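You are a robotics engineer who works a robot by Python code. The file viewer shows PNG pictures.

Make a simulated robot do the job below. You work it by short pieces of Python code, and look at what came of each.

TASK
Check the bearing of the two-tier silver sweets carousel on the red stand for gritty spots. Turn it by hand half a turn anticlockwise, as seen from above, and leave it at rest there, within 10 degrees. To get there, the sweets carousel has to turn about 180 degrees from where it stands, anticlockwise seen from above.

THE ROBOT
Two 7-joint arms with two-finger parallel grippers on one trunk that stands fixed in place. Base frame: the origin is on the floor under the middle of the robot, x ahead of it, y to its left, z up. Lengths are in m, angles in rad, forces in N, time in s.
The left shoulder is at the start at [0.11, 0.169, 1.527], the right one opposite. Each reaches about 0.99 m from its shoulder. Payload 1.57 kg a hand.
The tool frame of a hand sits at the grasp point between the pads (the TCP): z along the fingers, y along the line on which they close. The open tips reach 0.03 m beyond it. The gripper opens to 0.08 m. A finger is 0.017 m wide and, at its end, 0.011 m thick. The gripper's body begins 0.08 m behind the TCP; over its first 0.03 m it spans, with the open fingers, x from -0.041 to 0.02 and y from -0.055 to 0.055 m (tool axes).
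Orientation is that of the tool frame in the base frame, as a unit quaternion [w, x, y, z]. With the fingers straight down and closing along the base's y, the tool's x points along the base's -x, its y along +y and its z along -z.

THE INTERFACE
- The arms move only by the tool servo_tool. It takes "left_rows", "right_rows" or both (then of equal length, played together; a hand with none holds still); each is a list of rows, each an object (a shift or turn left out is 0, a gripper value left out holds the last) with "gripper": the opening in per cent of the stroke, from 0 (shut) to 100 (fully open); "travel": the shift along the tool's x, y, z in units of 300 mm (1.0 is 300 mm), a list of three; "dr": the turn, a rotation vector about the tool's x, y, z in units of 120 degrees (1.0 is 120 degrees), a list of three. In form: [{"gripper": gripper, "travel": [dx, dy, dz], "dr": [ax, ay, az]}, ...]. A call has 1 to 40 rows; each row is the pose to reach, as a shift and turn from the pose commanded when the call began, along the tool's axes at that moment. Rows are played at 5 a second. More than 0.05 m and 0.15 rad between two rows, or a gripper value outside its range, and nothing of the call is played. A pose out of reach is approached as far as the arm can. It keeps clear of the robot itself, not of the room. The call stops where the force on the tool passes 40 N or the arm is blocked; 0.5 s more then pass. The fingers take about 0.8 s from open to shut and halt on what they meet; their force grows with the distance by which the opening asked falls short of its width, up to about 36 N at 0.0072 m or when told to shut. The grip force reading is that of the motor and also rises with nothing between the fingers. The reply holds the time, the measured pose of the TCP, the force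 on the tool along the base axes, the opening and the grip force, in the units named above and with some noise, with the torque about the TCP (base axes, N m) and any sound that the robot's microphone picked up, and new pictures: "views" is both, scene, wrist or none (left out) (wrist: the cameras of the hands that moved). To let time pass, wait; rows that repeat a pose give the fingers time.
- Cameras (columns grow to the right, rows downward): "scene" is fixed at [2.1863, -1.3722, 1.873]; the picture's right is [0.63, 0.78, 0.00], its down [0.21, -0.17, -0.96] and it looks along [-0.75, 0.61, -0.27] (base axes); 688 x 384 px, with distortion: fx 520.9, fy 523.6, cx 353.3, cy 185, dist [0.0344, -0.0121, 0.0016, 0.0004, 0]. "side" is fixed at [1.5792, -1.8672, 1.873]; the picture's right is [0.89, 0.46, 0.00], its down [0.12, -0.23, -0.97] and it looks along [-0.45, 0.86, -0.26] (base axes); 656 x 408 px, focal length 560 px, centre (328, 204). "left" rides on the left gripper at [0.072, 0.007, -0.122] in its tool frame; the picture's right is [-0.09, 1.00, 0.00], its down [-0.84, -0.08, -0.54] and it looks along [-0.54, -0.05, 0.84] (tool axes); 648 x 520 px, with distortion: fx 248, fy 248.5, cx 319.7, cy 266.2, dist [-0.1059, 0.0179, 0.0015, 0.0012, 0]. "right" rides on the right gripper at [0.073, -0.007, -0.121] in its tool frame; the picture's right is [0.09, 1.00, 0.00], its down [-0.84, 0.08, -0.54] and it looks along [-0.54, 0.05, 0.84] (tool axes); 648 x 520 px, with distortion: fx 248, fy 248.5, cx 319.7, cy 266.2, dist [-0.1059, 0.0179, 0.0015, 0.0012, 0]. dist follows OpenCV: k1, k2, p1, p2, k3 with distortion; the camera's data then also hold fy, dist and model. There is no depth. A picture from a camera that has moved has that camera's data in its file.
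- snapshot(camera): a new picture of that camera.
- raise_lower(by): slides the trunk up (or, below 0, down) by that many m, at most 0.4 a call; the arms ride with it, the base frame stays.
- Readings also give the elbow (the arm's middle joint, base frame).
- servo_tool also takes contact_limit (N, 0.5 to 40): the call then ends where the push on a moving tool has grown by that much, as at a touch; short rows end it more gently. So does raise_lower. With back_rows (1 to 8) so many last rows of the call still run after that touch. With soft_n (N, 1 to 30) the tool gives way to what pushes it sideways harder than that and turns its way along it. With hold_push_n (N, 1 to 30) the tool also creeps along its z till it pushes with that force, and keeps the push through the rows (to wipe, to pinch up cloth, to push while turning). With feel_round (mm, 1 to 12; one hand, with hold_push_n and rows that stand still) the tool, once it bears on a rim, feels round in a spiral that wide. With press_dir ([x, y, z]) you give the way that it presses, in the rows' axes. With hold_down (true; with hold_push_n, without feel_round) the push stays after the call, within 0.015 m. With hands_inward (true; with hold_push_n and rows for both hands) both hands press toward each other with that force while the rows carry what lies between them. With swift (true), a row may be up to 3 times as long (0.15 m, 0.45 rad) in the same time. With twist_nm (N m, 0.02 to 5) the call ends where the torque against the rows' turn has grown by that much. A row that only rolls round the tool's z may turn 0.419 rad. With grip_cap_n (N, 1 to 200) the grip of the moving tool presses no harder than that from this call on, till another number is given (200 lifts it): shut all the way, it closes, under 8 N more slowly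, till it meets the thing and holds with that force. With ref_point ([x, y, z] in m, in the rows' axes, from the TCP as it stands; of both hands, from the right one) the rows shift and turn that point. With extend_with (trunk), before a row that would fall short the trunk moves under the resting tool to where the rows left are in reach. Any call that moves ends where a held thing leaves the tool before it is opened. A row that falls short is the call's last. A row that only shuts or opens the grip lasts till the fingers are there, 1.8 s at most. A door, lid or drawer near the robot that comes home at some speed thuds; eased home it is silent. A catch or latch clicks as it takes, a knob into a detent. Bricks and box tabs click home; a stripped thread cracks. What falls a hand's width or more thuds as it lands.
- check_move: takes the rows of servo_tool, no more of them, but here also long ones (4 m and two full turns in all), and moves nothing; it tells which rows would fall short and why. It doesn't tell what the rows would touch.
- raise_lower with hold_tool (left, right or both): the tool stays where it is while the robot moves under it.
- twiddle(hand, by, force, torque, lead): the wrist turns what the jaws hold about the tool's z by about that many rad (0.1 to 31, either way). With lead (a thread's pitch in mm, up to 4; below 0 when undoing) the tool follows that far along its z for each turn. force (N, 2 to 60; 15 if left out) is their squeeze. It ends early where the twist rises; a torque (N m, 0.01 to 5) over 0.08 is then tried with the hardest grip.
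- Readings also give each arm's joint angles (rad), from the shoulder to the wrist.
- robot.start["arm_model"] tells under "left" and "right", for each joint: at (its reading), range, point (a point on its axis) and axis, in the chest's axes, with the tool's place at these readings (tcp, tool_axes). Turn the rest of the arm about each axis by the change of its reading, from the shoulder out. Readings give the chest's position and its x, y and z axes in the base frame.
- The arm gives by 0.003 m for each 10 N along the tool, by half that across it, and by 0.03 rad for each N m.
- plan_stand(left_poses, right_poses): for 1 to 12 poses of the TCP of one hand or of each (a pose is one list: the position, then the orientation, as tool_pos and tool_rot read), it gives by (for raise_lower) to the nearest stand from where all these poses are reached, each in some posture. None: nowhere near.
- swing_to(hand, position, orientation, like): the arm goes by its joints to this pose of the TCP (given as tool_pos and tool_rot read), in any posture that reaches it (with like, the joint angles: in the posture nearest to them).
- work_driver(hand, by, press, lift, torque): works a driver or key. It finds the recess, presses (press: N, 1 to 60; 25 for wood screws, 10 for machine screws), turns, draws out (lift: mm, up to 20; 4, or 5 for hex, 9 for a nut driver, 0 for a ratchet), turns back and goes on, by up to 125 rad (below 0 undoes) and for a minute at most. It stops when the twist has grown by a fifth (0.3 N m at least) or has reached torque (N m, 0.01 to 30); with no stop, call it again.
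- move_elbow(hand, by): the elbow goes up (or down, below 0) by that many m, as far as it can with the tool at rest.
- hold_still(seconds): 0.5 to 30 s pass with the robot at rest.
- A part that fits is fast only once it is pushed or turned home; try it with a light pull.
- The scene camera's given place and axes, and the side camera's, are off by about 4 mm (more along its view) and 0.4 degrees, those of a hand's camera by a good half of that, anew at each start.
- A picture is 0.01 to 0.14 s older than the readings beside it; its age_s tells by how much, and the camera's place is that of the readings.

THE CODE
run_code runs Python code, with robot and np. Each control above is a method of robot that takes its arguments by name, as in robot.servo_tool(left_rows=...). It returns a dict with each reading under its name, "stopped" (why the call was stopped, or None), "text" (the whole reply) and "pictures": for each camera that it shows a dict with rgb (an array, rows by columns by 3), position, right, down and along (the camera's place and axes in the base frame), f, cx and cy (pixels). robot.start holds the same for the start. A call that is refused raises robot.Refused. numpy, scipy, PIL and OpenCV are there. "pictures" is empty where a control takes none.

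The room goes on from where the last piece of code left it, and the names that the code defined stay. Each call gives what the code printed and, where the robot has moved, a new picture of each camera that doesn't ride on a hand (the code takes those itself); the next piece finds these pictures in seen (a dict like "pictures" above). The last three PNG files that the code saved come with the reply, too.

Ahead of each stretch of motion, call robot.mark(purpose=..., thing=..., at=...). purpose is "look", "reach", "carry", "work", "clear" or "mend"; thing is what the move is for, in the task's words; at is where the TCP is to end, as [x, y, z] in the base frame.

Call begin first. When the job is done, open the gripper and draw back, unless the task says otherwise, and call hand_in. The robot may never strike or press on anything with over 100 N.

Request:
begin()

```text
The code runs in /workdir/runs/start0.
clock: 0.0
left_tool_pos: [0.6538, 0.1688, 1.2748]
left_tool_rot: [-0.001, 0.001, 1.0, 0.0]
left_force: [-0.9, -0.4, 0.1]
left_wrist_torque: [-0.03, -0.01, 0.0]
left_grip_width: 0.0799
left_grip_force: 0.0
left_joint angles: [0.829, 0.651, -0.51, 0.082, 0.372, -0.691, 0.342]
left_elbow: [0.4668, 0.2346, 1.4911]
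right_tool_pos: [0.6217, -0.3563, 1.1876]
right_tool_rot: [-0.001, 0.0, 1.0, 0.0]
right_force: [-0.3, -0.4, -0.1]
right_wrist_torque: [0.02, -0.02, -0.02]
right_grip_width: 0.08
right_grip_force: 0.0
right_joint angles: [1.223, 0.524, -0.583, 0.126, 0.0, -0.689, -0.058]
right_elbow: [0.4279, -0.3444, 1.4029]
trunk travel left (down, up): [-0.841, 0.049]
chest position: [0.005, -0.0013, 1.4417]
chest axes: [[1.0, 0.0, -0.0032], [0.0, 1.0, 0.0004], [0.0032, -0.0004, 1.0]]
at 0 s; pictures: scene, side
```

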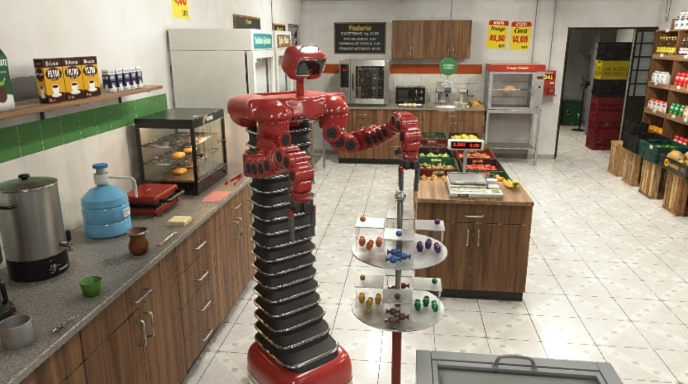

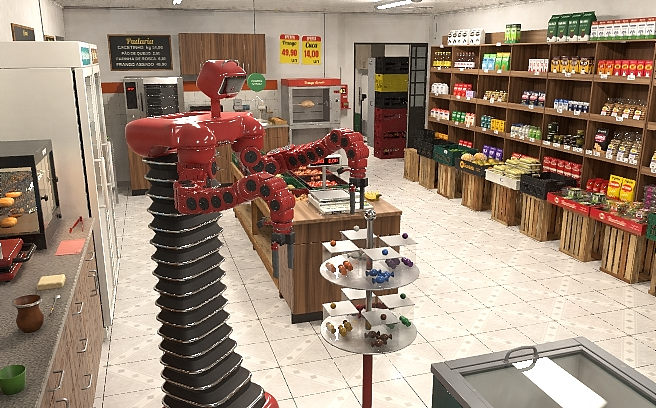

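```python
from PIL import Image
import cv2
print(robot.start.keys())
P0={}
for c in ['scene','side','left','right']:
    r=robot.snapshot(camera=c)
    P0[c]=r['pictures'][c]
    print(c,{k:v for k,v in P0[c].items() if k!='rgb'})
def crop(p,box,s,name):
    im=Image.fromarray(p['rgb']).crop(box)
    im=im.resize((im.width*s,im.height*s),Image.LANCZOS); im.save(name)
crop(P0['scene'],(330,170,470,350),6,'a.png')
crop(P0['side'],(300,190,440,370),6,'b.png')
Image.fromarray(np.hstack([P0['left']['rgb'],P0['right']['rgb']])).save('c.png')
print(robot.start['arm_model'])
```

```text
dict_keys(['stopped', 'text', 'clock', 'left_tool_pos', 'left_tool_rot', 'left_force', 'left_wrist_torque', 'left_grip_width', 'left_grip_force', 'left_joint angles', 'left_elbow', 'right_tool_pos', 'right_tool_rot', 'right_force', 'right_wrist_torque', 'right_grip_width', 'right_grip_force', 'right_joint angles', 'right_elbow', 'trunk travel left (down, up)', 'chest position', 'chest axes', 'pictures', 'arm_model'])
scene {'position': array([ 2.1863, -1.3722,  1.873 ]), 'right': array([0.6316, 0.7753, 0.    ]), 'down': array([ 0.2059, -0.1677, -0.9641]), 'along': array([-0.7475,  0.6089, -0.2655]), 'f': 520.9, 'cx': 353.3, 'cy': 185.0, 'fy': 523.6, 'dist': array([ 0.0344, -0.0121,  0.0016,  0.0004,  0.    ]), 'model': 'radial', 'age_s': 0.124}
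side {'position': array([ 1.5792, -1.8672,  1.873 ]), 'right': array([0.8868, 0.4621, 0.    ]), 'down': array([ 0.119 , -0.2284, -0.9663]), 'along': array([-0.4465,  0.8569, -0.2575]), 'f': 560.5, 'cx': 328.0, 'cy': 204.0, 'age_s': 0.107}
left {'position': array([0.5825, 0.176 , 1.3945]), 'right': array([ 9.200e-02,  9.957e-01, -6.000e-04]), 'down': array([ 0.8366, -0.0768,  0.5424]), 'along': array([ 0.5401, -0.0505, -0.8401]), 'f': 248.0, 'cx': 319.7, 'cy': 266.2, 'fy': 248.5, 'dist': array([-0.1059,  0.0179,  0.0015,  0.0012,  0.    ]), 'model': 'radial', 'age_s': 0.106}
right {'position': array([ 0.5504, -0.3621,  1.3082]), 'right': array([-9.330e-02,  9.957e-01,  8.000e-04]), 'down': array([0.8368, 0.078 , 0.5419]), 'along': array([ 0.5394,  0.0512, -0.8404]), 'f': 248.0, 'cx': 319.7, 'cy': 266.2, 'fy': 248.5, 'dist': array([-0.1059,  0.0179,  0.0015,  0.0012,  0.    ]), 'model': 'radial', 'age_s': 0.125}
{'left': {'at': [0.82868, 0.65118, -0.50911, 0.08221, 0.37176, -0.6915, 0.34243], 'range': [[-2.46091, 2.46091], [-0.41888, 0.64577], [-0.62832, 0.62832], [-0.29671, 0.64577], [-2.86234, 2.86234], [-0.68068, 0.68068], [-3.00197, 3.00197]], 'point': [[0.1051, 0.17, 0.0858], [0.1667, 0.2366, -0.0601], [0.2548, 0.2914, -0.0196], [0.4652, 0.2344, 0.0519], [0.5125, 0.2175, 0.08], [0.6455, 0.1701, 0.0521], [0.6459, 0.17, -0.0079]], 'axis': [[-0.0032, 0.0004, 1.0], [2.2112, -2.0274, 0.008], [-0.5105, -0.5495, 1.8541], [-0.5833, -3.7475, -1.2712], [-0.822, 0.2935, -0.488], [-1.0074, -2.8258, -0.0025], [-0.006, 0.0013, 1.0]], 'slides': [False, False, False, False, False, False, False], 'tcp': [0.6468, 0.1698, -0.1629], 'tool_axes': [[-1.0, 0.0001, -0.006], [0.0001, 1.0, -0.0013], [0.006, -0.0013, -1.0]]}, 'right': {'at': [1.22382, 0.5236, -0.58329, 0.12514, 0.00017, -0.68958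, -0.05707], 'range': [[-2.46091, 2.46091], [-0.41888, 0.64577], [-0.62832, 0.62832], [-0.29671, 0.64577], [-2.86234, 2.86234], [-0.68068, 0.68068], [-3.00197, 3.00197]], 'point': [[0.1051, -0.1687, 0.086], [0.1324, -0.2428, -0.0776], [0.1981, -0.3313, -0.0773], [0.4217, -0.3441, -0.0341], [0.472, -0.347, -0.0063], [0.613, -0.3551, -0.0348], [0.6134, -0.3551, -0.0948]], 'axis': [[0.0032, -0.0004, -1.0], [-2.8211, -1.0204, -0.0086], [0.0063, -0.0006, -2.0], [-0.229, -3.9934, 0.0004], [0.8745, -0.0501, 0.4825], [-0.1715, -2.9951, -0.0001], [0.0055, -0.0003, -1.0]], 'slides': [False, False, False, False, False, False, False], 'tcp': [0.6142, -0.3551, -0.2498], 'tool_axes': [[-1.0, 0.0001, -0.0055], [0.0001, 1.0, -0.0003], [0.0055, -0.0003, -1.0]]}}
at 0 s; pictures: a.png, b.png, c.png
```

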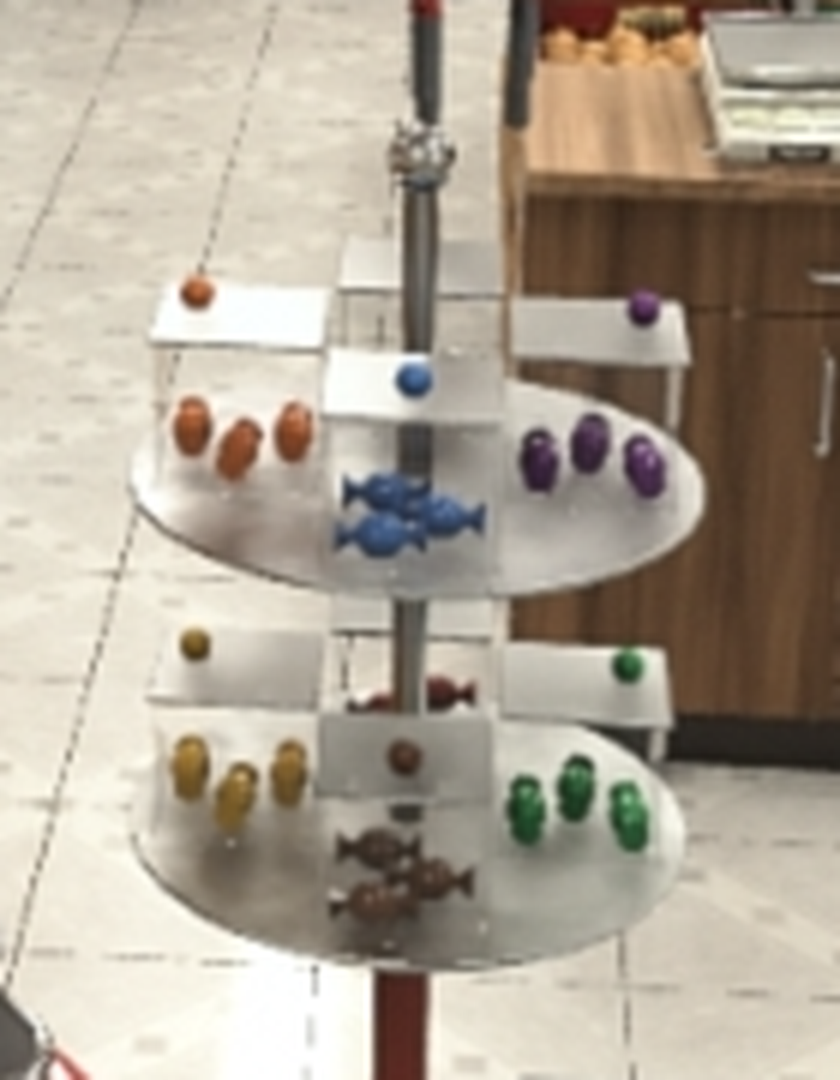

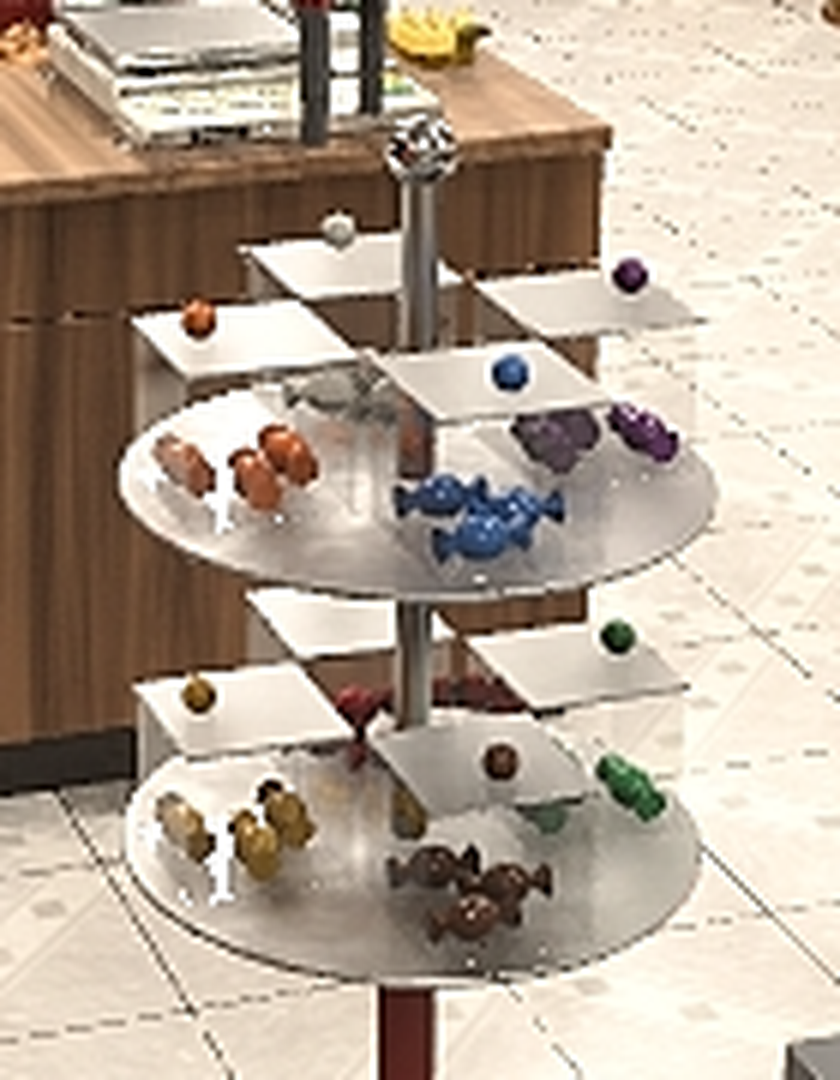

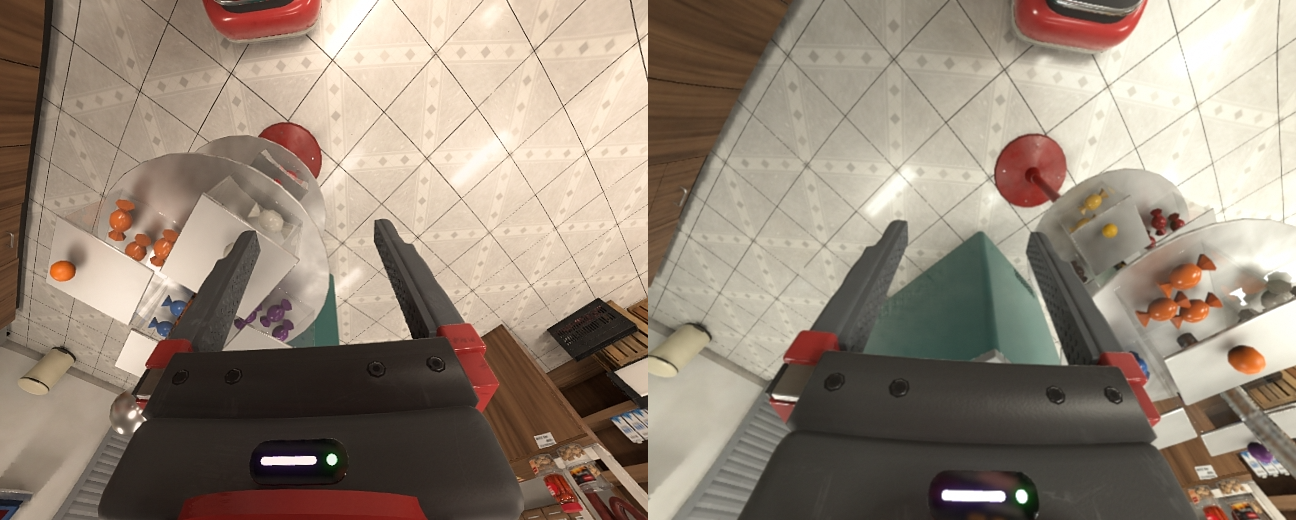

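```python
def K(p):
    return np.array([[p['f'],0,p['cx']],[0,p.get('fy',p['f']),p['cy']],[0,0,1.]]), np.array(p.get('dist',np.zeros(5)),float)
def ray(p,uv):
    k,d=K(p)
    n=cv2.undistortPointsIter(np.array([[uv]],float),k,d,None,None,(3,100,1e-9))[0,0]
    v=n[0]*np.array(p['right'])+n[1]*np.array(p['down'])+np.array(p['along'])
    return np.array(p['position']),v/np.linalg.norm(v)
def proj(p,X):
    k,d=K(p); X=np.atleast_2d(X)-p['position']
    c=np.stack([X@p['right'],X@p['down'],X@p['along']],1)
    return cv2.projectPoints(c,np.zeros(3),np.zeros(3),k,d)[0][:,0]
def tri(obs):
    A=np.zeros((3,3));b=np.zeros(3)
    for p,uv in obs:
        o,v=ray(p,uv);M=np.eye(3)-np.outer(v,v);A+=M;b+=M@o
    X=np.linalg.solve(A,b)
    return X,[np.round(proj(p,X)[0]-uv,1) for p,uv in obs]
sc=lambda x,y:(330+x/6-.5,170+y/6-.5)
sd=lambda x,y:(300+x/6-.5,190+y/6-.5)
S,D,L,R=[P0[c] for c in ['scene','side','left','right']]
pts={'ball':[(S,sc(422,155)),(D,sd(421,148)),(L,(127,414))],
'orange':[(S,sc(197,291)),(D,sd(198,318)),(L,(62,270)),(R,(1246-648,359))],
'blue':[(S,sc(414,380)),(D,sd(510,372))],
'purple':[(S,sc(644,308)),(D,sd(630,274)),(R,(1259-648,453))],
'white':[(D,sd(339,229)),(L,(269,219))],
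'yellow':[(S,sc(195,644)),(D,sd(198,694)),(R,(1109-648,230))],
'brown':[(S,sc(404,757)),(D,sd(501,762))],
'green':[(S,sc(627,665)),(D,sd(618,636))]}
for k,o in pts.items():
    print(k,*tri(o))
    if len(o)>2: print('   fixed only',*tri(o[:2]))
crop(L,(20,100,360,460),3,'a.png')
crop(R,(330,110,648,500),3,'b.png')
```

```text
ball [ 0.78898958 -0.01108267  1.29759418] [array([-2.1, -0.3]), array([0.4, 0. ]), array([7.9, 1.9])]
   fixed only [0.77802844 0.01103606 1.29026658] [array([-0. , -0.1]), array([0. , 0.1])]
orange [ 0.68860734 -0.11217296  1.19905945] [array([-1.2, -0. ]), array([1.2, 0.5]), array([0.4, 1.3]), array([ 5.6, -0.6])]
   fixed only [ 0.67412218 -0.09361059  1.19218368] [array([-0. , -0.3]), array([0. , 0.2])]
blue [ 0.8837756  -0.09502709  1.19129998] [array([ 0. , -0.4]), array([0. , 0.4])]
purple [0.89660947 0.09226357 1.19945437] [array([-1.3, -0.2]), array([1.5, 0.6]), array([3.4, 0.9])]
   fixed only [0.88248919 0.11575907 1.19128221] [array([-0. , -0.4]), array([0. , 0.4])]
white [0.66530225 0.12514421 1.18852349] [array([-1. ,  0.2]), array([2.8, 4.1])]
yellow [ 0.68967463 -0.11368353  0.94792769] [array([-1.2, -0.1]), array([1.1, 0.4]), array([1.9, 0. ])]
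   fixed only [ 0.67549119 -0.09510033  0.93792803] [array([-0. , -0.2]), array([0. , 0.2])]
brown [ 0.88640114 -0.09872712  0.93929631] [array([ 0. , -0.4]), array([0.1, 0.4])]
green [0.88520435 0.11094474 0.93904988] [array([ 0. , -0.4]), array([0.1, 0.4])]
at 0 s; pictures: a.png, b.png
```

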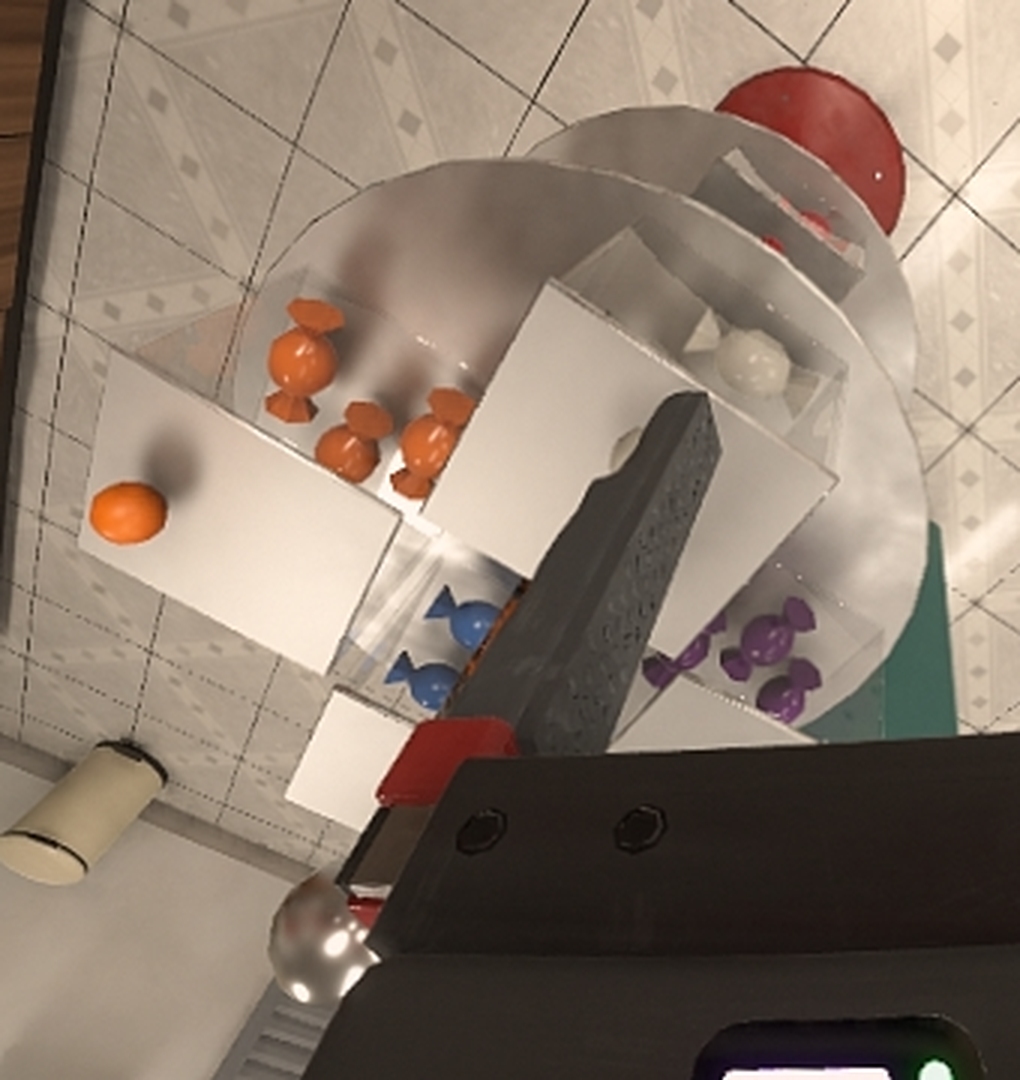

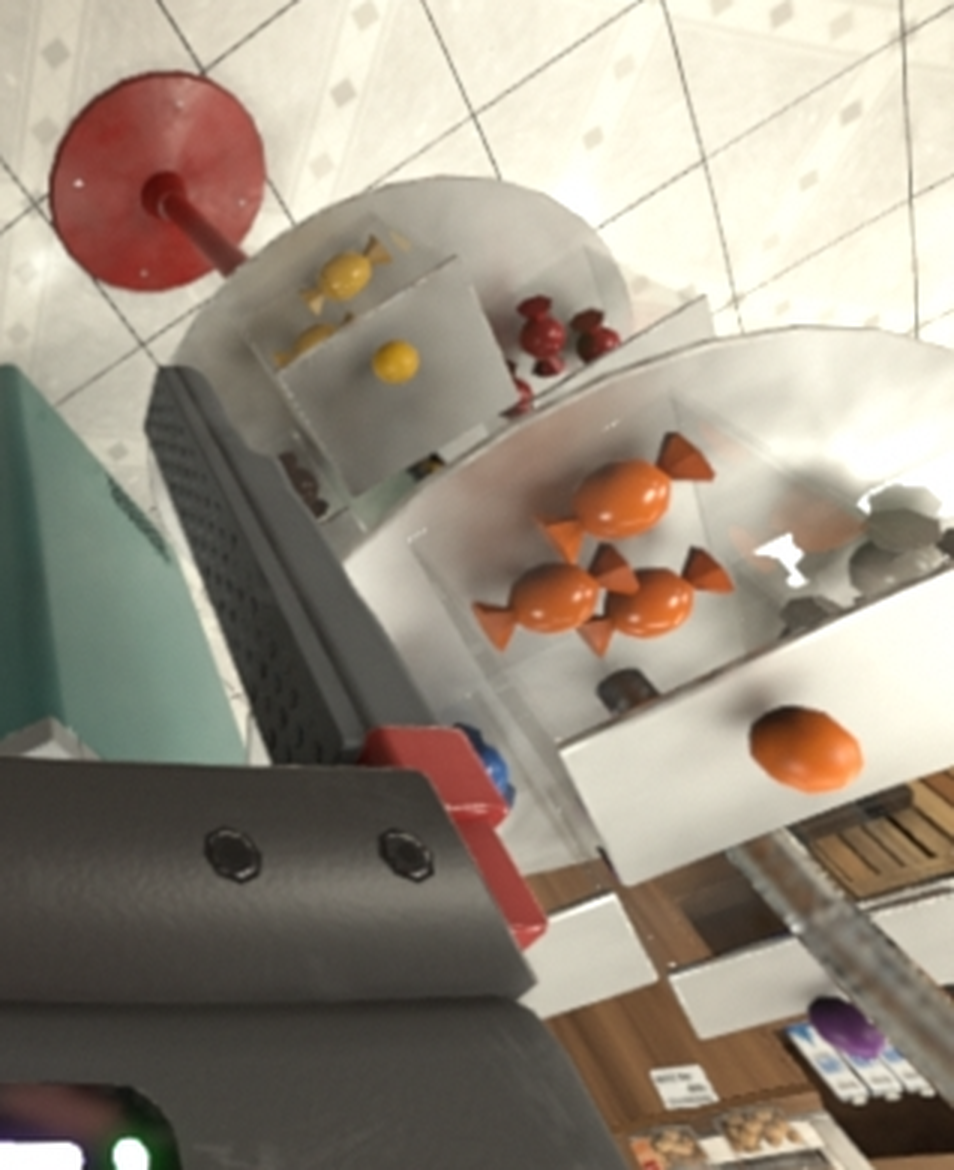

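```python
from scipy.spatial.transform import Rotation as Ro
from scipy.optimize import least_squares
lc=lambda x,y:(20+x/3-.5,100+y/3-.5)
rc=lambda x,y:(330+x/3-.5,110+y/3-.5)
obs=[('scene','ball',sc(422,155)),('side','ball',sd(421,148)),('left','ball',lc(328,938)),
('scene','orange',sc(197,291)),('side','orange',sd(198,318)),('left','orange',lc(128,513)),('right','orange',rc(806,749)),
('scene','blue',sc(414,380)),('side','blue',sd(510,372)),
('scene','purple',sc(644,308)),('side','purple',sd(630,274)),('right','purple',rc(846,1028)),
('side','white',sd(339,229)),
('scene','yellow',sc(195,644)),('side','yellow',sd(198,694)),('right','yellow',rc(396,362)),
('scene','brown',sc(404,757)),('side','brown',sd(501,762)),
('scene','green',sc(627,665)),('side','green',sd(618,636)),('right','foot',rc(158,181))]
def model(q):
    cx,cy,zb,r,z1,z2,th=q[:7]
    m={'ball':np.array([cx,cy,zb]),'foot':np.array([cx,cy,0.02])}
    for i,(a,b) in enumerate([('orange','yellow'),('blue','brown'),('purple','green'),('white','red')]):
        t=th+i*np.pi/2
        m[a]=np.array([cx+r*np.cos(t),cy+r*np.sin(t),z1]); m[b]=np.array([cx+r*np.cos(t),cy+r*np.sin(t),z2])
    return m
def adj(p,e):
    q=dict(p); B=np.stack([p['right'],p['down'],p['along']],1)
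    q['position']=p['position']+B@e[:3]; B2=B@Ro.from_rotvec(e[3:]).as_matrix()
    q['right'],q['down'],q['along']=B2.T
    return q
cams=['scene','side','left','right']
def res(q):
    m=model(q); out=[]
    C={c:adj(P0[c],q[7+6*i:13+6*i]) for i,c in enumerate(cams)}
    for c,k,uv in obs:
        s=0.4 if c in('scene','side') else 1.5
        out+=list((proj(C[c],m[k])[0]-uv)/s)
    for i,c in enumerate(cams):
        e=q[7+6*i:13+6*i]; f=1 if i<2 else .6
        out+=list(e[:3]/(0.003*f))+list(e[3:]/(np.radians(.3)*f))
    return np.array(out)
q0=np.r_[.79,-.01,1.3,.148,1.2,.95,np.radians(-135),np.zeros(24)]
sol=least_squares(res,q0); Q=sol.x
cov=np.linalg.inv(sol.jac.T@sol.jac)
print(np.round(Q[:7],4),np.degrees(Q[6]),np.round(np.sqrt(np.diag(cov))[:7],4),sol.cost)
print(np.round(Q[7:].reshape(4,6),4))
print('ball dia',70/6/560.5*np.dot(model(Q)['ball']-D['position'],D['along']),'post dia',35/6/560.5*np.dot(model(Q)['ball']-D['position'],D['along']))
def rot(q): return Ro.from_quat([q[1],q[2],q[3],q[0]])
def quat(R): x=R.as_quat(); return [x[3],x[0],x[1],x[2]]
Rdown=Ro.from_matrix(np.diag([-1.,1,-1]))
def Ryaw(d): return Ro.from_rotvec([0,0,np.radians(d)])*Rdown
def mkrows(p0,R0,poses,g=None):
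    rows=[]
    for i,(p,R_) in enumerate(poses):
        r={'travel':(R0.inv().apply(np.array(p)-p0)/.3).tolist(),'dr':((R0.inv()*R_).as_rotvec()/np.radians(120)).tolist()}
        if g is not None: r['gripper']=g if np.isscalar(g) else g[i]
        rows.append(r)
    return rows
p0=np.array(robot.start['left_tool_pos']);R0=rot(robot.start['left_tool_rot'])
B=model(Q)['ball']
poses=[(p0+[0,0,.08],Ryaw(-20)),(B+[0,0,.075],Ryaw(-90)),(B,Ryaw(-90)),(B,Ryaw(0)),(B,Ryaw(90)),(B+[0,0,.08],Ryaw(90))]
print(robot.check_move(left_rows=mkrows(p0,R0,poses))['text'])
print(robot.plan_stand(left_poses=[list(p)+quat(r) for p,r in poses])['text'])
```

```text
[ 0.7918 -0.0174  1.2963  0.145   1.1982  0.9473 -2.3571] -135.0496925992735 [0.0019 0.0022 0.0018 0.0005 0.0017 0.002  0.0042] 11.511555378435977
[[-0.001  -0.0001  0.0009 -0.0009 -0.0048 -0.0017]
 [ 0.0001  0.0001  0.0004 -0.002   0.0005  0.0017]
 [ 0.0009  0.0012 -0.0014  0.0002 -0.0017 -0.0021]
 [-0.001  -0.0008  0.0013 -0.0025 -0.0005  0.0002]]
ball dia 0.04340238055713631 post dia 0.021701190278568153
left hand would fall short: row 1, 2, 3, 4, 5, 6 (row 1: joint 2, 6 at its end (1 is at the shoulder); short by 0.079 m and 0.332 rad; no clear posture reaches the last pose from here; it does with the tool turned by [0.0, -0.524, 0.0] rad about the base axes; with extend_with the robot looks for a place from which the rows are in reach)
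by: None
at 0 s; pictures: scene, side
```

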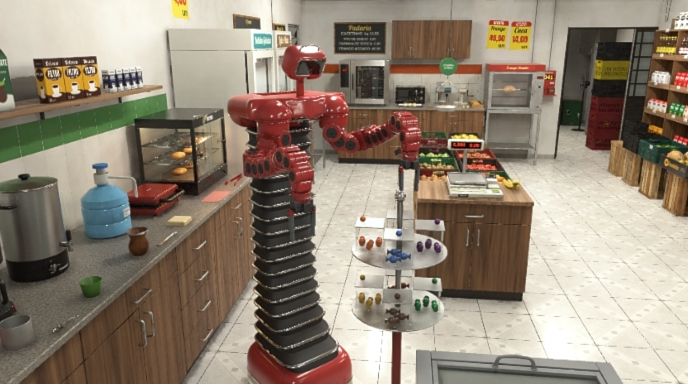

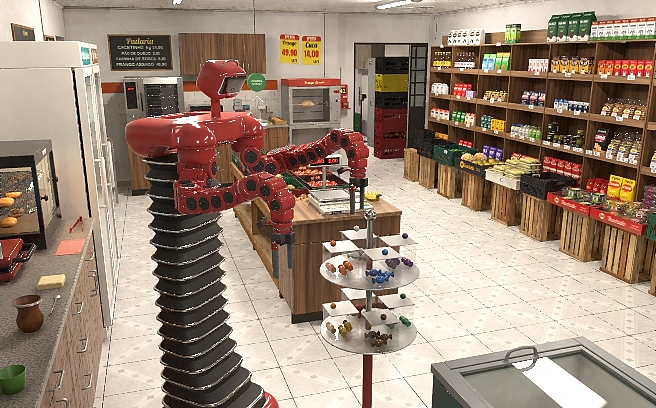

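```python
AM=robot.start['arm_model']
CP=np.array(robot.start['chest position']); CA=np.array(robot.start['chest axes']).T
def fk(h,q,dz=0,full=False):
    m=AM[h]; Rm=np.eye(3); t=np.zeros(3); P=[]
    for i in range(7):
        pt=np.array(m['point'][i]); P.append(CP+[0,0,dz]+CA@(Rm@pt+t))
        Ri=cv2.Rodrigues(np.array(m['axis'][i],float)*(q[i]-m['at'][i]))[0]
        t=t+Rm@(pt-Ri@pt); Rm=Rm@Ri
    p=CP+[0,0,dz]+CA@(Rm@np.array(m['tcp'])+t); Rt=CA@Rm@np.array(m['tool_axes']).T
    return (p,Rt,np.array(P)) if full else (p,Rt)
print(fk('left',AM['left']['at'],full=True))
rng=np.random.default_rng(0)
def ik(h,p,R_,dz=0,q0=None,n=8):
    lo,hi=np.array(AM[h]['range']).T; best=None; Rm=R_.as_matrix()
    for k in range(n):
        s=np.clip(q0 if (q0 is not None and k==0) else (AM[h]['at'] if k<=1 else rng.uniform(lo,hi)),lo+1e-3,hi-1e-3)
        def f(q):
            a,b=fk(h,q,dz); return np.r_[a-p,0.3*Ro.from_matrix(b@Rm.T).as_rotvec(),1e-3*(q-s)]
        r=least_squares(f,s,bounds=(lo,hi),max_nfev=60)
        e=(np.linalg.norm(r.fun[:3]),np.linalg.norm(r.fun[3:6])/.3)
        if best is None or e[0]+.3*e[1]<best[1][0]+.3*best[1][1]: best=(r.x,e)
        if e[0]<3e-4 and e[1]<1e-3: break
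    return best
for h in ['left','right']:
  for z in [1.28,1.30,1.31,1.32,1.34,1.36]:
    q,e=ik(h,np.array([B[0],B[1],z]),Ryaw(0),0.049)
    print(h,z,np.round(q,3),np.round(e,4))
for z in [1.28,1.296,1.305,1.315,1.33]:
    print(z,robot.plan_stand(left_poses=[[B[0],B[1],z]+quat(Ryaw(a)) for a in (-90,0,90)])['text'],robot.plan_stand(right_poses=[[B[0],B[1],z]+quat(Ryaw(a)) for a in (-90,0,90)])['text'])
```

```text
(array([0.65127872, 0.16856516, 1.27679816]), array([[-1.00001920e+00,  9.58400000e-05,  2.80000000e-03],
       [ 1.02400000e-04,  1.00000052e+00, -9.00000000e-04],
       [-2.79996000e-03, -9.00320000e-04, -1.00001972e+00]]), array([[0.11037456, 0.16866568, 1.52723168],
       [0.17150768, 0.23532404, 1.3811612 ],
       [0.25973728, 0.29010784, 1.4214012 ],
       [0.47036608, 0.23307924, 1.49220512],
       [0.517756  , 0.216168  , 1.520147  ],
       [0.65066672, 0.16877916, 1.49180244],
       [0.65087472, 0.16870316, 1.43180112]]))
left 1.28 [-0.126  0.532 -0.07   0.147  0.004 -0.68   0.268] [0.0589 0.1414]
left 1.3 [-0.126  0.548 -0.069  0.137  0.011 -0.681  0.269] [0.0599 0.1487]
left 1.31 [-0.125  0.555 -0.068  0.133  0.015 -0.681  0.27 ] [0.0607 0.1529]
left 1.32 [-0.125  0.563 -0.068  0.128  0.018 -0.681  0.271] [0.0615 0.1573]
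left 1.34 [-0.124  0.578 -0.067  0.119  0.025 -0.681  0.272] [0.0636 0.1671]
left 1.36 [-0.124  0.592 -0.066  0.111  0.032 -0.681  0.273] [0.0663 0.178 ]
right 1.28 [-0.05   0.529 -0.085  0.154  0.003 -0.681  0.221] [0.0646 0.1572]
right 1.3 [-0.049  0.544 -0.084  0.144  0.012 -0.681  0.223] [0.066  0.1658]
right 1.31 [-0.049  0.551 -0.083  0.14   0.016 -0.681  0.224] [0.0669 0.1705]
right 1.32 [-0.048  0.559 -0.083  0.136  0.02  -0.681  0.225] [0.068  0.1754]
right 1.34 [-0.047  0.574 -0.081  0.128  0.029 -0.681  0.226] [0.0704 0.1863]
right 1.36 [-0.046  0.588 -0.08   0.12   0.037 -0.681  0.227] [0.0734 0.1982]
1.28 by: None by: None
1.296 by: None by: None
1.305 by: None by: None
1.315 by: None by: None
1.33 by: None by: None
at 0 s; pictures: scene, side
```

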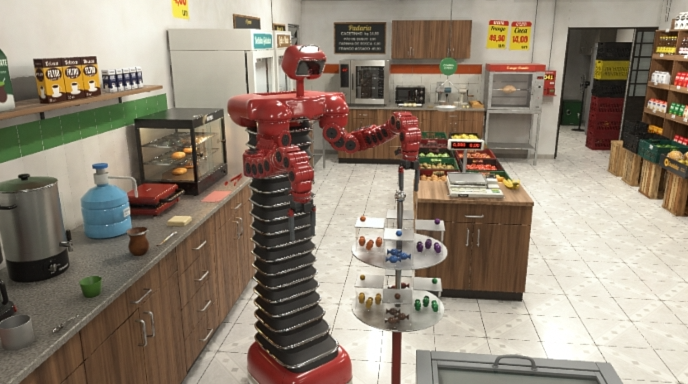

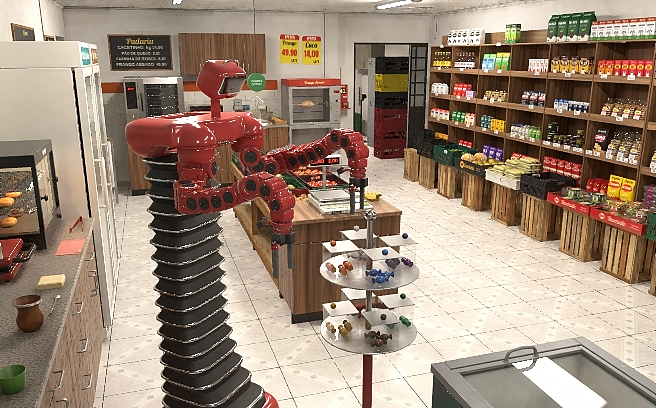

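```python
C={c:adj(P0[c],Q[7+6*i:13+6*i]) for i,c in enumerate(cams)}
AX=Q[:2].copy()
rim=[('side',sd(*u)) for u in [(118,485),(719,490),(420,600),(250,577),(600,573),(160,540),(690,530),(180,412)]]+\
    [('scene',sc(*u)) for u in [(130,480),(707,497),(410,597),(250,572),(600,574),(600,402),(680,450)]]+\
    [('left',lc(*u)) for u in [(360,188),(440,160),(520,157),(610,172),(700,203),(790,265),(860,345),(910,430),(927,520),(915,610),(270,268)]]+\
    [('right',rc(*u)) for u in [(345,562),(440,470),(530,412),(620,370),(720,338),(810,325),(900,333)]]
def onz(p,uv,z):
    o,v=ray(p,uv); return o+v*(z-o[2])/v[2]
tt=np.linspace(0,2*np.pi,2000)
def circ(x): return np.stack([x[0]+x[2]*np.cos(tt),x[1]+x[2]*np.sin(tt),x[3]+0*tt],1)
def f(x):
    out=[]
    for c,uv in rim:
        pp=proj(C[c],circ(x)).astype(np.float32)
        out.append(cv2.pointPolygonTest(pp,tuple(map(float,uv)),True)/(0.5 if c in('scene','side') else 1.2))
    return out
s=least_squares(f,[AX[0],AX[1],.19,1.08],diff_step=None,x_scale=.001,jac=lambda x:np.stack([(np.array(f(x+d))-np.array(f(x-d)))/1e-3 for d in np.eye(4)*5e-4],1))
print(s.x,np.round(s.fun,1)); TR=s.x
def loc(X,deg):
    return np.round(Ro.from_rotvec([0,0,-np.radians(deg)]).apply(X-np.r_[AX,0]),4)
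# lid corners
print('orange outer corner',loc(tri([(C['left'],lc(110,345)),(C['side'],sd(133,318)),(C['scene'],sc(163,288))])[0],-135))
zl=tri([(C['left'],lc(110,345)),(C['side'],sd(133,318)),(C['scene'],sc(163,288))])[0][2]
for u in [(110,345),(80,545),(328,675),(400,517)]: print('orange',loc(onz(C['left'],lc(*u),zl),-135))
for u in [(552,280),(838,482),(420,513)]: print('white',loc(onz(C['left'],lc(*u),zl),135))
for u in [(632,228),(846,372)]: print('white foot',loc(onz(C['left'],lc(*u),TR[3]),135))
for u in [(675,398),(410,538)]: print('orange foot',loc(onz(C['right'],rc(*u),TR[3]),-135))
```

```text
[ 0.7924459  -0.01800443  0.18890552  1.07778906] [-0.6 -0.9 -1.1 -1.2  1.7 -1.3  2.1 -0.3  0.  -1.1 -1.2 -1.4  0.1 -0.8
  0.4  0.  -0.5 -0.   0.1 -0.8 -0.1  1.   0.2  0.6 -0.3  0.6  1.8  0.1
  0.   0.3  0.2 -0.   0.3]
orange outer corner [ 0.1715 -0.0538  1.1825]
orange [ 0.1693 -0.0548  1.1825]
orange [0.1685 0.0543 1.1825]
orange [0.0582 0.0535 1.1825]
orange [ 0.059  -0.0553  1.1825]
white [0.172  0.0516 1.1825]
white [ 0.1707 -0.0565  1.1825]
white [0.0623 0.0534 1.1825]
white foot [0.1587 0.0546 1.0778]
white foot [ 0.1642 -0.0562  1.0778]
orange foot [ 0.1564 -0.057   1.0778]
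orange foot [0.162  0.0523 1.0778]
at 0 s; pictures: none, as the robot has not moved
```

```python
for o in [[(C['left'],lc(303,362)),(C['right'],rc(622,498)),(C['side'],sd(185,466))],[(C['left'],lc(346,454)),(C['right'],rc(553,597)),(C['side'],sd(257,480))],[(C['left'],lc(432,443)),(C['right'],rc(650,603)),(C['side'],sd(288,456))]]:
    X,e=tri(o); print(loc(X,-135),e)
def binpt(th,a,b,z):
    t=np.radians(th); return np.array([AX[0]+a*np.cos(t)-b*np.sin(t),AX[1]+a*np.sin(t)+b*np.cos(t),z])
def Rtool(camdir,lean,leandir):
    l=np.radians(leandir); return Ro.from_rotvec(np.radians(lean)*np.array([-np.sin(l),np.cos(l),0]))*Ryaw(camdir-180)
for th,cam,opts in [(130,160,[(0,0),(10,120),(15,120),(20,120),(25,120),(15,135)]),(225,225,[(0,0),(10,170),(20,170)]),(315,280,[(20,180),(25,180),(30,180),(35,180),(40,180),(30,165),(35,195)])]:
    for ln,ld in opts:
        R_=Rtool(cam,ln,ld); tip=binpt(th,.135,-.066,1.158); p=tip-R_.apply([0,0,.03])
        q,e=ik('left',p,R_,0,n=3)
        print(th,ln,ld,np.round(p,3),np.round(q,2),np.round(e,4))
crop(D,(320,120,400,230),8,'a.png'); crop(S,(370,100,450,210),8,'b.png'); crop(S,(265,140,345,250),8,'c.png')
```

```text
[ 0.1474 -0.0183  1.0968] [array([-0. , -0.3]), array([-1.2, -0.7]), array([ 0.2, -0.4])]
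[0.1134 0.0178 1.0968] [array([0.6, 0.2]), array([-0.9, -0.5]), array([-0.1, -0.3])]
[ 0.08   -0.0166  1.0965] [array([0.2, 0.4]), array([-1.2, -1.3]), array([ 0.1, -0.5])]
130 0 0 [0.756 0.128 1.188] [ 0.08  0.51 -0.07  0.13 -0.   -0.68 -0.29] [0.0173 0.0432]
130 10 120 [0.753 0.133 1.188] [ 0.14  0.51 -0.05  0.15  0.16 -0.67 -0.3 ] [0.0027 0.0064]
130 15 120 [0.752 0.135 1.187] [ 0.37  0.5  -0.2   0.15  0.21 -0.65 -0.23] [0. 0.]
130 20 120 [0.75  0.137 1.186] [ 0.52  0.49 -0.28  0.15  0.26 -0.63 -0.2 ] [0. 0.]
130 25 120 [0.749 0.139 1.185] [ 0.63  0.48 -0.34  0.16  0.3  -0.61 -0.2 ] [0. 0.]
130 15 135 [0.75  0.134 1.187] [ 0.51  0.51 -0.32  0.13  0.14 -0.61 -0.17] [0. 0.]
225 0 0 [ 0.65  -0.066  1.188] [ 0.16  0.55 -0.38  0.08  0.06 -0.65  1.41] [0. 0.]
225 10 170 [ 0.645 -0.065  1.188] [ 0.26  0.62 -0.47 -0.02  0.16 -0.5   1.47] [0. 0.]
225 20 170 [ 0.64  -0.064  1.186] [ 0.45  0.65 -0.63 -0.02  0.14 -0.45  1.61] [0.0036 0.0071]
315 20 180 [ 0.83  -0.16   1.186] [-0.33  0.49 -0.09  0.15 -0.17 -0.53  2.18] [0.0737 0.1566]
315 25 180 [ 0.828 -0.16   1.185] [-0.34  0.49 -0.09  0.14 -0.22 -0.51  2.2 ] [0.0626 0.129 ]
315 30 180 [ 0.826 -0.16   1.184] [-0.36  0.48 -0.09  0.14 -0.27 -0.49  2.22] [0.052  0.1033]
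315 35 180 [ 0.823 -0.16   1.183] [-0.37  0.48 -0.1   0.14 -0.32 -0.46  2.24] [0.042  0.0799]
315 40 180 [ 0.821 -0.16   1.181] [-0.39  0.47 -0.1   0.14 -0.38 -0.44  2.28] [0.0326 0.0592]
315 30 165 [ 0.826 -0.156  1.184] [-0.31  0.48 -0.08  0.15 -0.12 -0.48  2.18] [0.0444 0.0854]
315 35 195 [ 0.824 -0.164  1.183] [-0.41  0.48 -0.11  0.14 -0.46 -0.48  2.27] [0.0578 0.1173]
at 0 s; pictures: a.png, b.png, c.png
```

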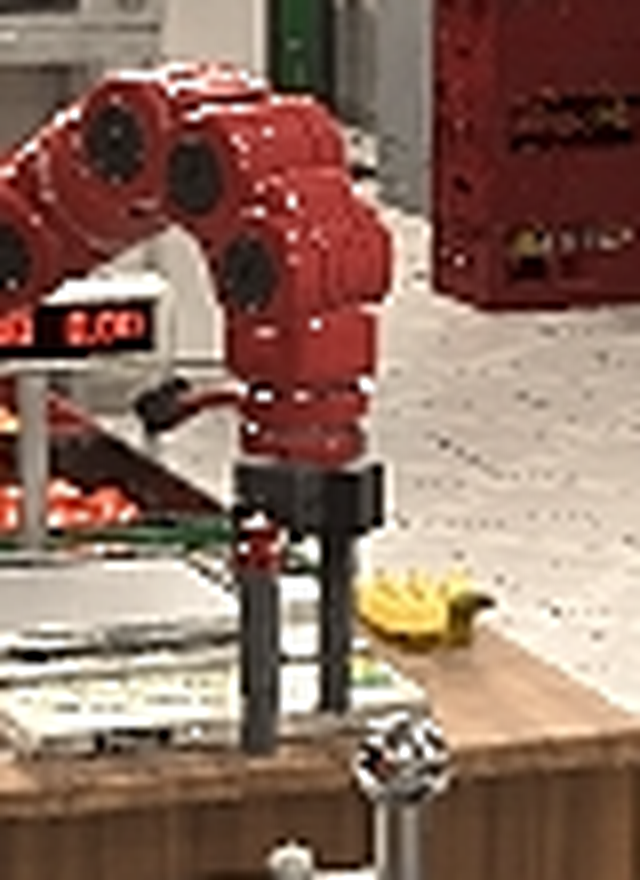

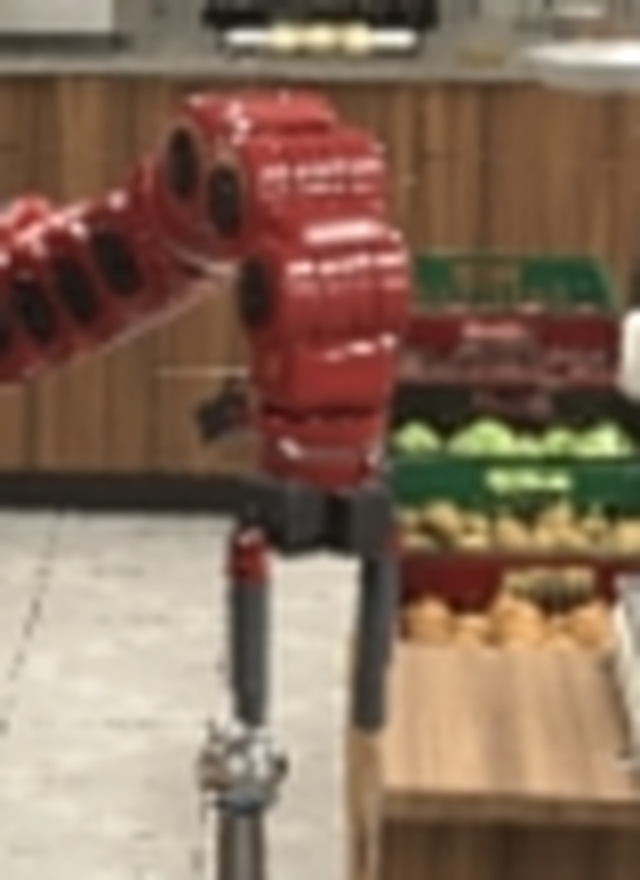

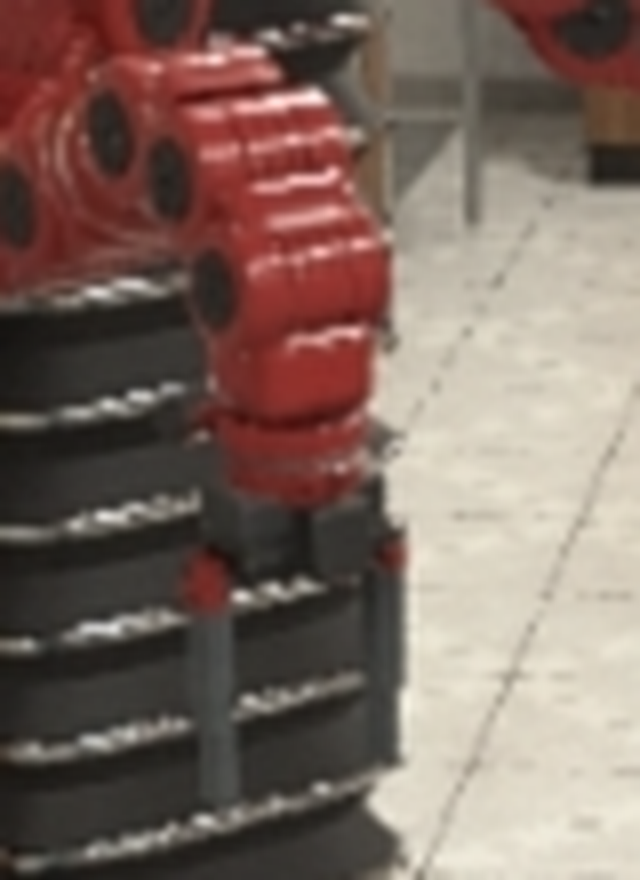

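```python
from scipy.spatial.transform import Slerp
ZT=1.155; AR=0.135; BC=-0.065
def pushR(th):
    u=np.clip((th-135)/90,0,1)
    al=22-18*u; lead=8
    return Rtool(th,np.hypot(al,lead),th-np.degrees(np.arctan2(lead,al)))
def tp(tip,R_): return (np.array(tip)-R_.apply([0,0,.03]),R_)
def push(th,b=BC,z=ZT): return tp(binpt(th,AR,b,z),pushR(th))
def bez(P,u):
    P=[np.array(p,float) for p in P]
    while len(P)>1: P=[(1-u)*a+u*b for a,b in zip(P,P[1:])]
    return P[0]
ss=lambda u:u*u*(3-2*u)
tip0=p0+R0.apply([0,0,.03]); tip1=binpt(135,AR,-.085,ZT); R1=pushR(135)
sl=Slerp([0,1],Ro.concatenate([R0,R1]))
N=13
appr=[tp(bez([tip0,tip0+[.07,0,0],binpt(135,AR+.03,-.10,1.235),tip1],ss(i/N)),sl(min(1,ss(i/N)*1.25))) for i in range(1,N+1)]
q=np.array(AM['left']['at'])
for p,r in appr+[push(t) for t in range(135,236,10)]:
    q,e=ik('left',p,r,0,q0=q,n=2); print(loc(p+r.apply([0,0,.03]),135),np.round(q,2),np.round(e,4))
print(robot.check_move(left_rows=mkrows(p0,R0,appr+[push(t) for t in range(135,236,5)],0))['text'])
```

```text
[ 0.2268 -0.0365  1.2448] [ 0.79  0.65 -0.48  0.07  0.35 -0.68  0.3 ] [0.0036 0.0033]
[ 0.2202 -0.0431  1.2447] [ 0.77  0.64 -0.47  0.08  0.34 -0.68  0.24] [0. 0.]
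[ 0.211  -0.0523  1.2441] [ 0.75  0.63 -0.45  0.09  0.32 -0.68  0.16] [0. 0.]
[ 0.2005 -0.0625  1.2426] [ 0.73  0.61 -0.42  0.1   0.31 -0.68  0.05] [0. 0.]
[ 0.1898 -0.0723  1.2394] [ 0.7   0.59 -0.4   0.12  0.3  -0.68 -0.07] [0. 0.]
[ 0.1796 -0.0805  1.2338] [ 0.68  0.57 -0.37  0.13  0.31 -0.68 -0.21] [0. 0.]
[ 0.1702 -0.0863  1.2252] [ 0.65  0.55 -0.34  0.15  0.32 -0.68 -0.34] [0. 0.]
[ 0.1615 -0.0895  1.2134] [ 0.62  0.52 -0.31  0.17  0.34 -0.68 -0.47] [0. 0.]
[ 0.1536 -0.0903  1.1991] [ 0.59  0.5  -0.27  0.18  0.37 -0.68 -0.6 ] [0. 0.]
[ 0.1465 -0.0894  1.1837] [ 0.56  0.49 -0.25  0.17  0.37 -0.67 -0.65] [0. 0.]
[ 0.1406 -0.0875  1.1695] [ 0.53  0.49 -0.25  0.17  0.35 -0.65 -0.67] [0. 0.]
[ 0.1365 -0.0857  1.159 ] [ 0.52  0.48 -0.24  0.16  0.34 -0.64 -0.68] [0. 0.]
[ 0.135 -0.085  1.155] [ 0.51  0.48 -0.24  0.16  0.34 -0.64 -0.68] [0. 0.]
[ 0.135 -0.065  1.155] [ 0.6   0.45 -0.34  0.22  0.24 -0.68 -0.61] [0. 0.]
[ 0.1442 -0.0406  1.155 ] [ 0.84  0.48 -0.54  0.15  0.14 -0.6  -0.34] [0.     0.0001]
[ 0.1491 -0.0149  1.155 ] [ 0.92  0.52 -0.63  0.1   0.15 -0.56 -0.07] [0. 0.]
[0.1494 0.0112 1.155 ] [ 0.88  0.61 -0.63  0.02  0.36 -0.47  0.14] [0. 0.]
[0.1452 0.037  1.155 ] [ 0.81  0.65 -0.63 -0.01  0.4  -0.46  0.36] [0.003  0.0065]
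[0.1366 0.0616 1.155 ] [ 0.73  0.65 -0.63 -0.01  0.35 -0.47  0.62] [0.0065 0.0141]
[0.1238 0.0844 1.155 ] [ 0.66  0.65 -0.63 -0.01  0.31 -0.48  0.87] [0.0044 0.0096]
[0.1073 0.1046 1.155 ] [ 0.57  0.65 -0.61 -0.01  0.28 -0.49  1.09] [0. 0.]
[0.0875 0.1217 1.155 ] [ 0.43  0.63 -0.55 -0.01  0.22 -0.5   1.28] [0. 0.]
[0.065 0.135 1.155] [ 0.3   0.61 -0.49  0.    0.15 -0.52  1.47] [0. 0.]
[0.0406 0.1442 1.155 ] [ 0.16  0.58 -0.42  0.03  0.04 -0.55  1.65] [0. 0.]
left hand would fall short: row 20, 21, 22, 23, 24, 25, 26, 27, 28, 29, 30 (row 20: joint 3, 6 at its end (1 is at the shoulder); short by 0.011 m and 0.07 rad; another posture of the arm reaches the last pose; with extend_with the robot looks for a place from which the rows are in reach)
at 0 s; pictures: scene, side
```

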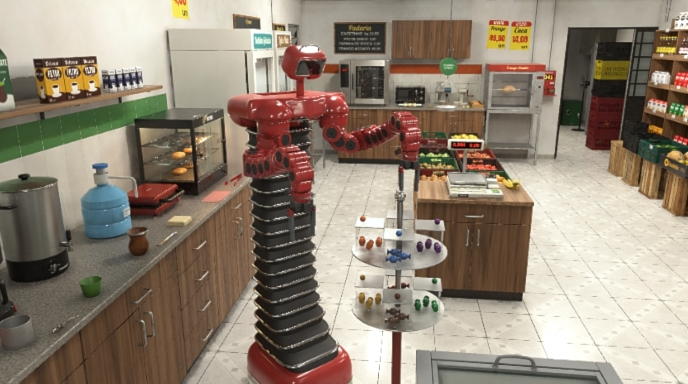

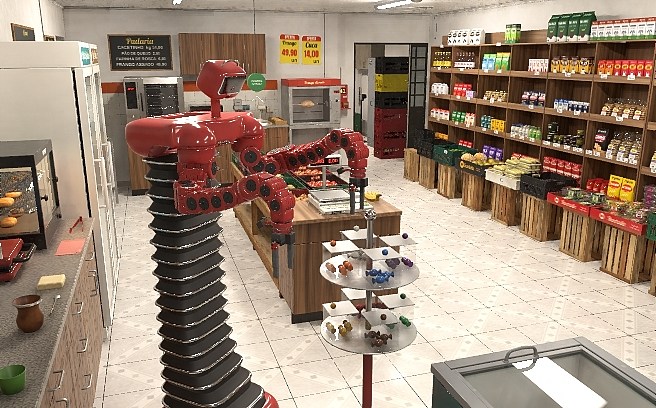

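```python
from scipy.interpolate import PchipInterpolator as PC
alf=PC([120,135,150,165,180,200,225,245],[22,21,9,1,-3,-3,0,2])
def pushR(th):
    al=float(alf(th)); lead=float(np.interp(th,[135,165],[6,6]))
    return Rtool(th,np.hypot(al,lead),th-np.degrees(np.arctan2(lead,al)))
R1=pushR(135); sl=Slerp([0,1],Ro.concatenate([R0,R1]))
appr=[tp(bez([tip0,tip0+[.07,0,0],binpt(135,AR+.03,-.10,1.235),tip1],ss(i/N)),sl(ss(i/N))) for i in range(1,N+1)]
q=np.array(AM['left']['at'])
for p,r in appr+[push(t) for t in range(135,236,10)]:
    q,e=ik('left',p,r,0,q0=q,n=2); print(loc(p+r.apply([0,0,.03]),135),np.round(q,2),np.round(e,4))
print(robot.check_move(left_rows=mkrows(p0,R0,appr+[push(t) for t in range(135,236,5)],0))['text'])
```

```text
[ 0.2268 -0.0365  1.2448] [ 0.78  0.65 -0.48  0.07  0.34 -0.68  0.3 ] [0.0038 0.0034]
[ 0.2202 -0.0431  1.2447] [ 0.76  0.64 -0.46  0.07  0.33 -0.68  0.25] [0. 0.]
[ 0.211  -0.0523  1.2441] [ 0.72  0.63 -0.44  0.08  0.31 -0.68  0.17] [0. 0.]
[ 0.2005 -0.0625  1.2426] [ 0.69  0.61 -0.41  0.09  0.28 -0.68  0.08] [0. 0.]
[ 0.1898 -0.0723  1.2394] [ 0.65  0.6  -0.38  0.11  0.26 -0.68 -0.02] [0. 0.]
[ 0.1796 -0.0805  1.2338] [ 0.62  0.58 -0.35  0.12  0.25 -0.68 -0.13] [0. 0.]
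[ 0.1702 -0.0863  1.2252] [ 0.6   0.56 -0.33  0.14  0.25 -0.68 -0.24] [0. 0.]
[ 0.1615 -0.0895  1.2134] [ 0.59  0.54 -0.32  0.15  0.25 -0.68 -0.34] [0. 0.]
[ 0.1536 -0.0903  1.1991] [ 0.57  0.52 -0.31  0.16  0.26 -0.67 -0.43] [0. 0.]
[ 0.1465 -0.0894  1.1837] [ 0.56  0.5  -0.3   0.17  0.26 -0.67 -0.52] [0. 0.]
[ 0.1406 -0.0875  1.1695] [ 0.55  0.49 -0.29  0.18  0.27 -0.66 -0.59] [0. 0.]
[ 0.1365 -0.0857  1.159 ] [ 0.54  0.48 -0.28  0.18  0.27 -0.65 -0.64] [0. 0.]
[ 0.135 -0.085  1.155] [ 0.54  0.47 -0.28  0.18  0.27 -0.65 -0.66] [0. 0.]
[ 0.135 -0.065  1.155] [ 0.62  0.44 -0.37  0.22  0.17 -0.68 -0.6 ] [0. 0.]
[ 0.1442 -0.0406  1.155 ] [ 0.68  0.46 -0.47  0.19  0.04 -0.68 -0.35] [0. 0.]
[ 0.1491 -0.0149  1.155 ] [ 0.64  0.49 -0.48  0.15  0.05 -0.68 -0.1 ] [0. 0.]
[0.1494 0.0112 1.155 ] [ 0.6   0.51 -0.48  0.13  0.08 -0.68  0.13] [0. 0.]
[0.1452 0.037  1.155 ] [ 0.58  0.52 -0.48  0.12  0.11 -0.68  0.36] [0. 0.]
[0.1366 0.0616 1.155 ] [ 0.59  0.52 -0.52  0.11  0.12 -0.67  0.59] [0. 0.]
[0.1238 0.0844 1.155 ] [ 0.58  0.52 -0.55  0.11  0.12 -0.66  0.83] [0. 0.]
[0.1073 0.1046 1.155 ] [ 0.54  0.53 -0.55  0.11  0.11 -0.65  1.05] [0. 0.]
[0.0875 0.1217 1.155 ] [ 0.47  0.53 -0.55  0.1   0.08 -0.63  1.27] [0. 0.]
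[0.065 0.135 1.155] [ 0.36  0.53 -0.51  0.1   0.04 -0.63  1.47] [0. 0.]
[0.0406 0.1442 1.155 ] [ 0.21  0.52 -0.44  0.11 -0.03 -0.64  1.63] [0. 0.]
every row is in reach
at 0 s; pictures: scene, side
```

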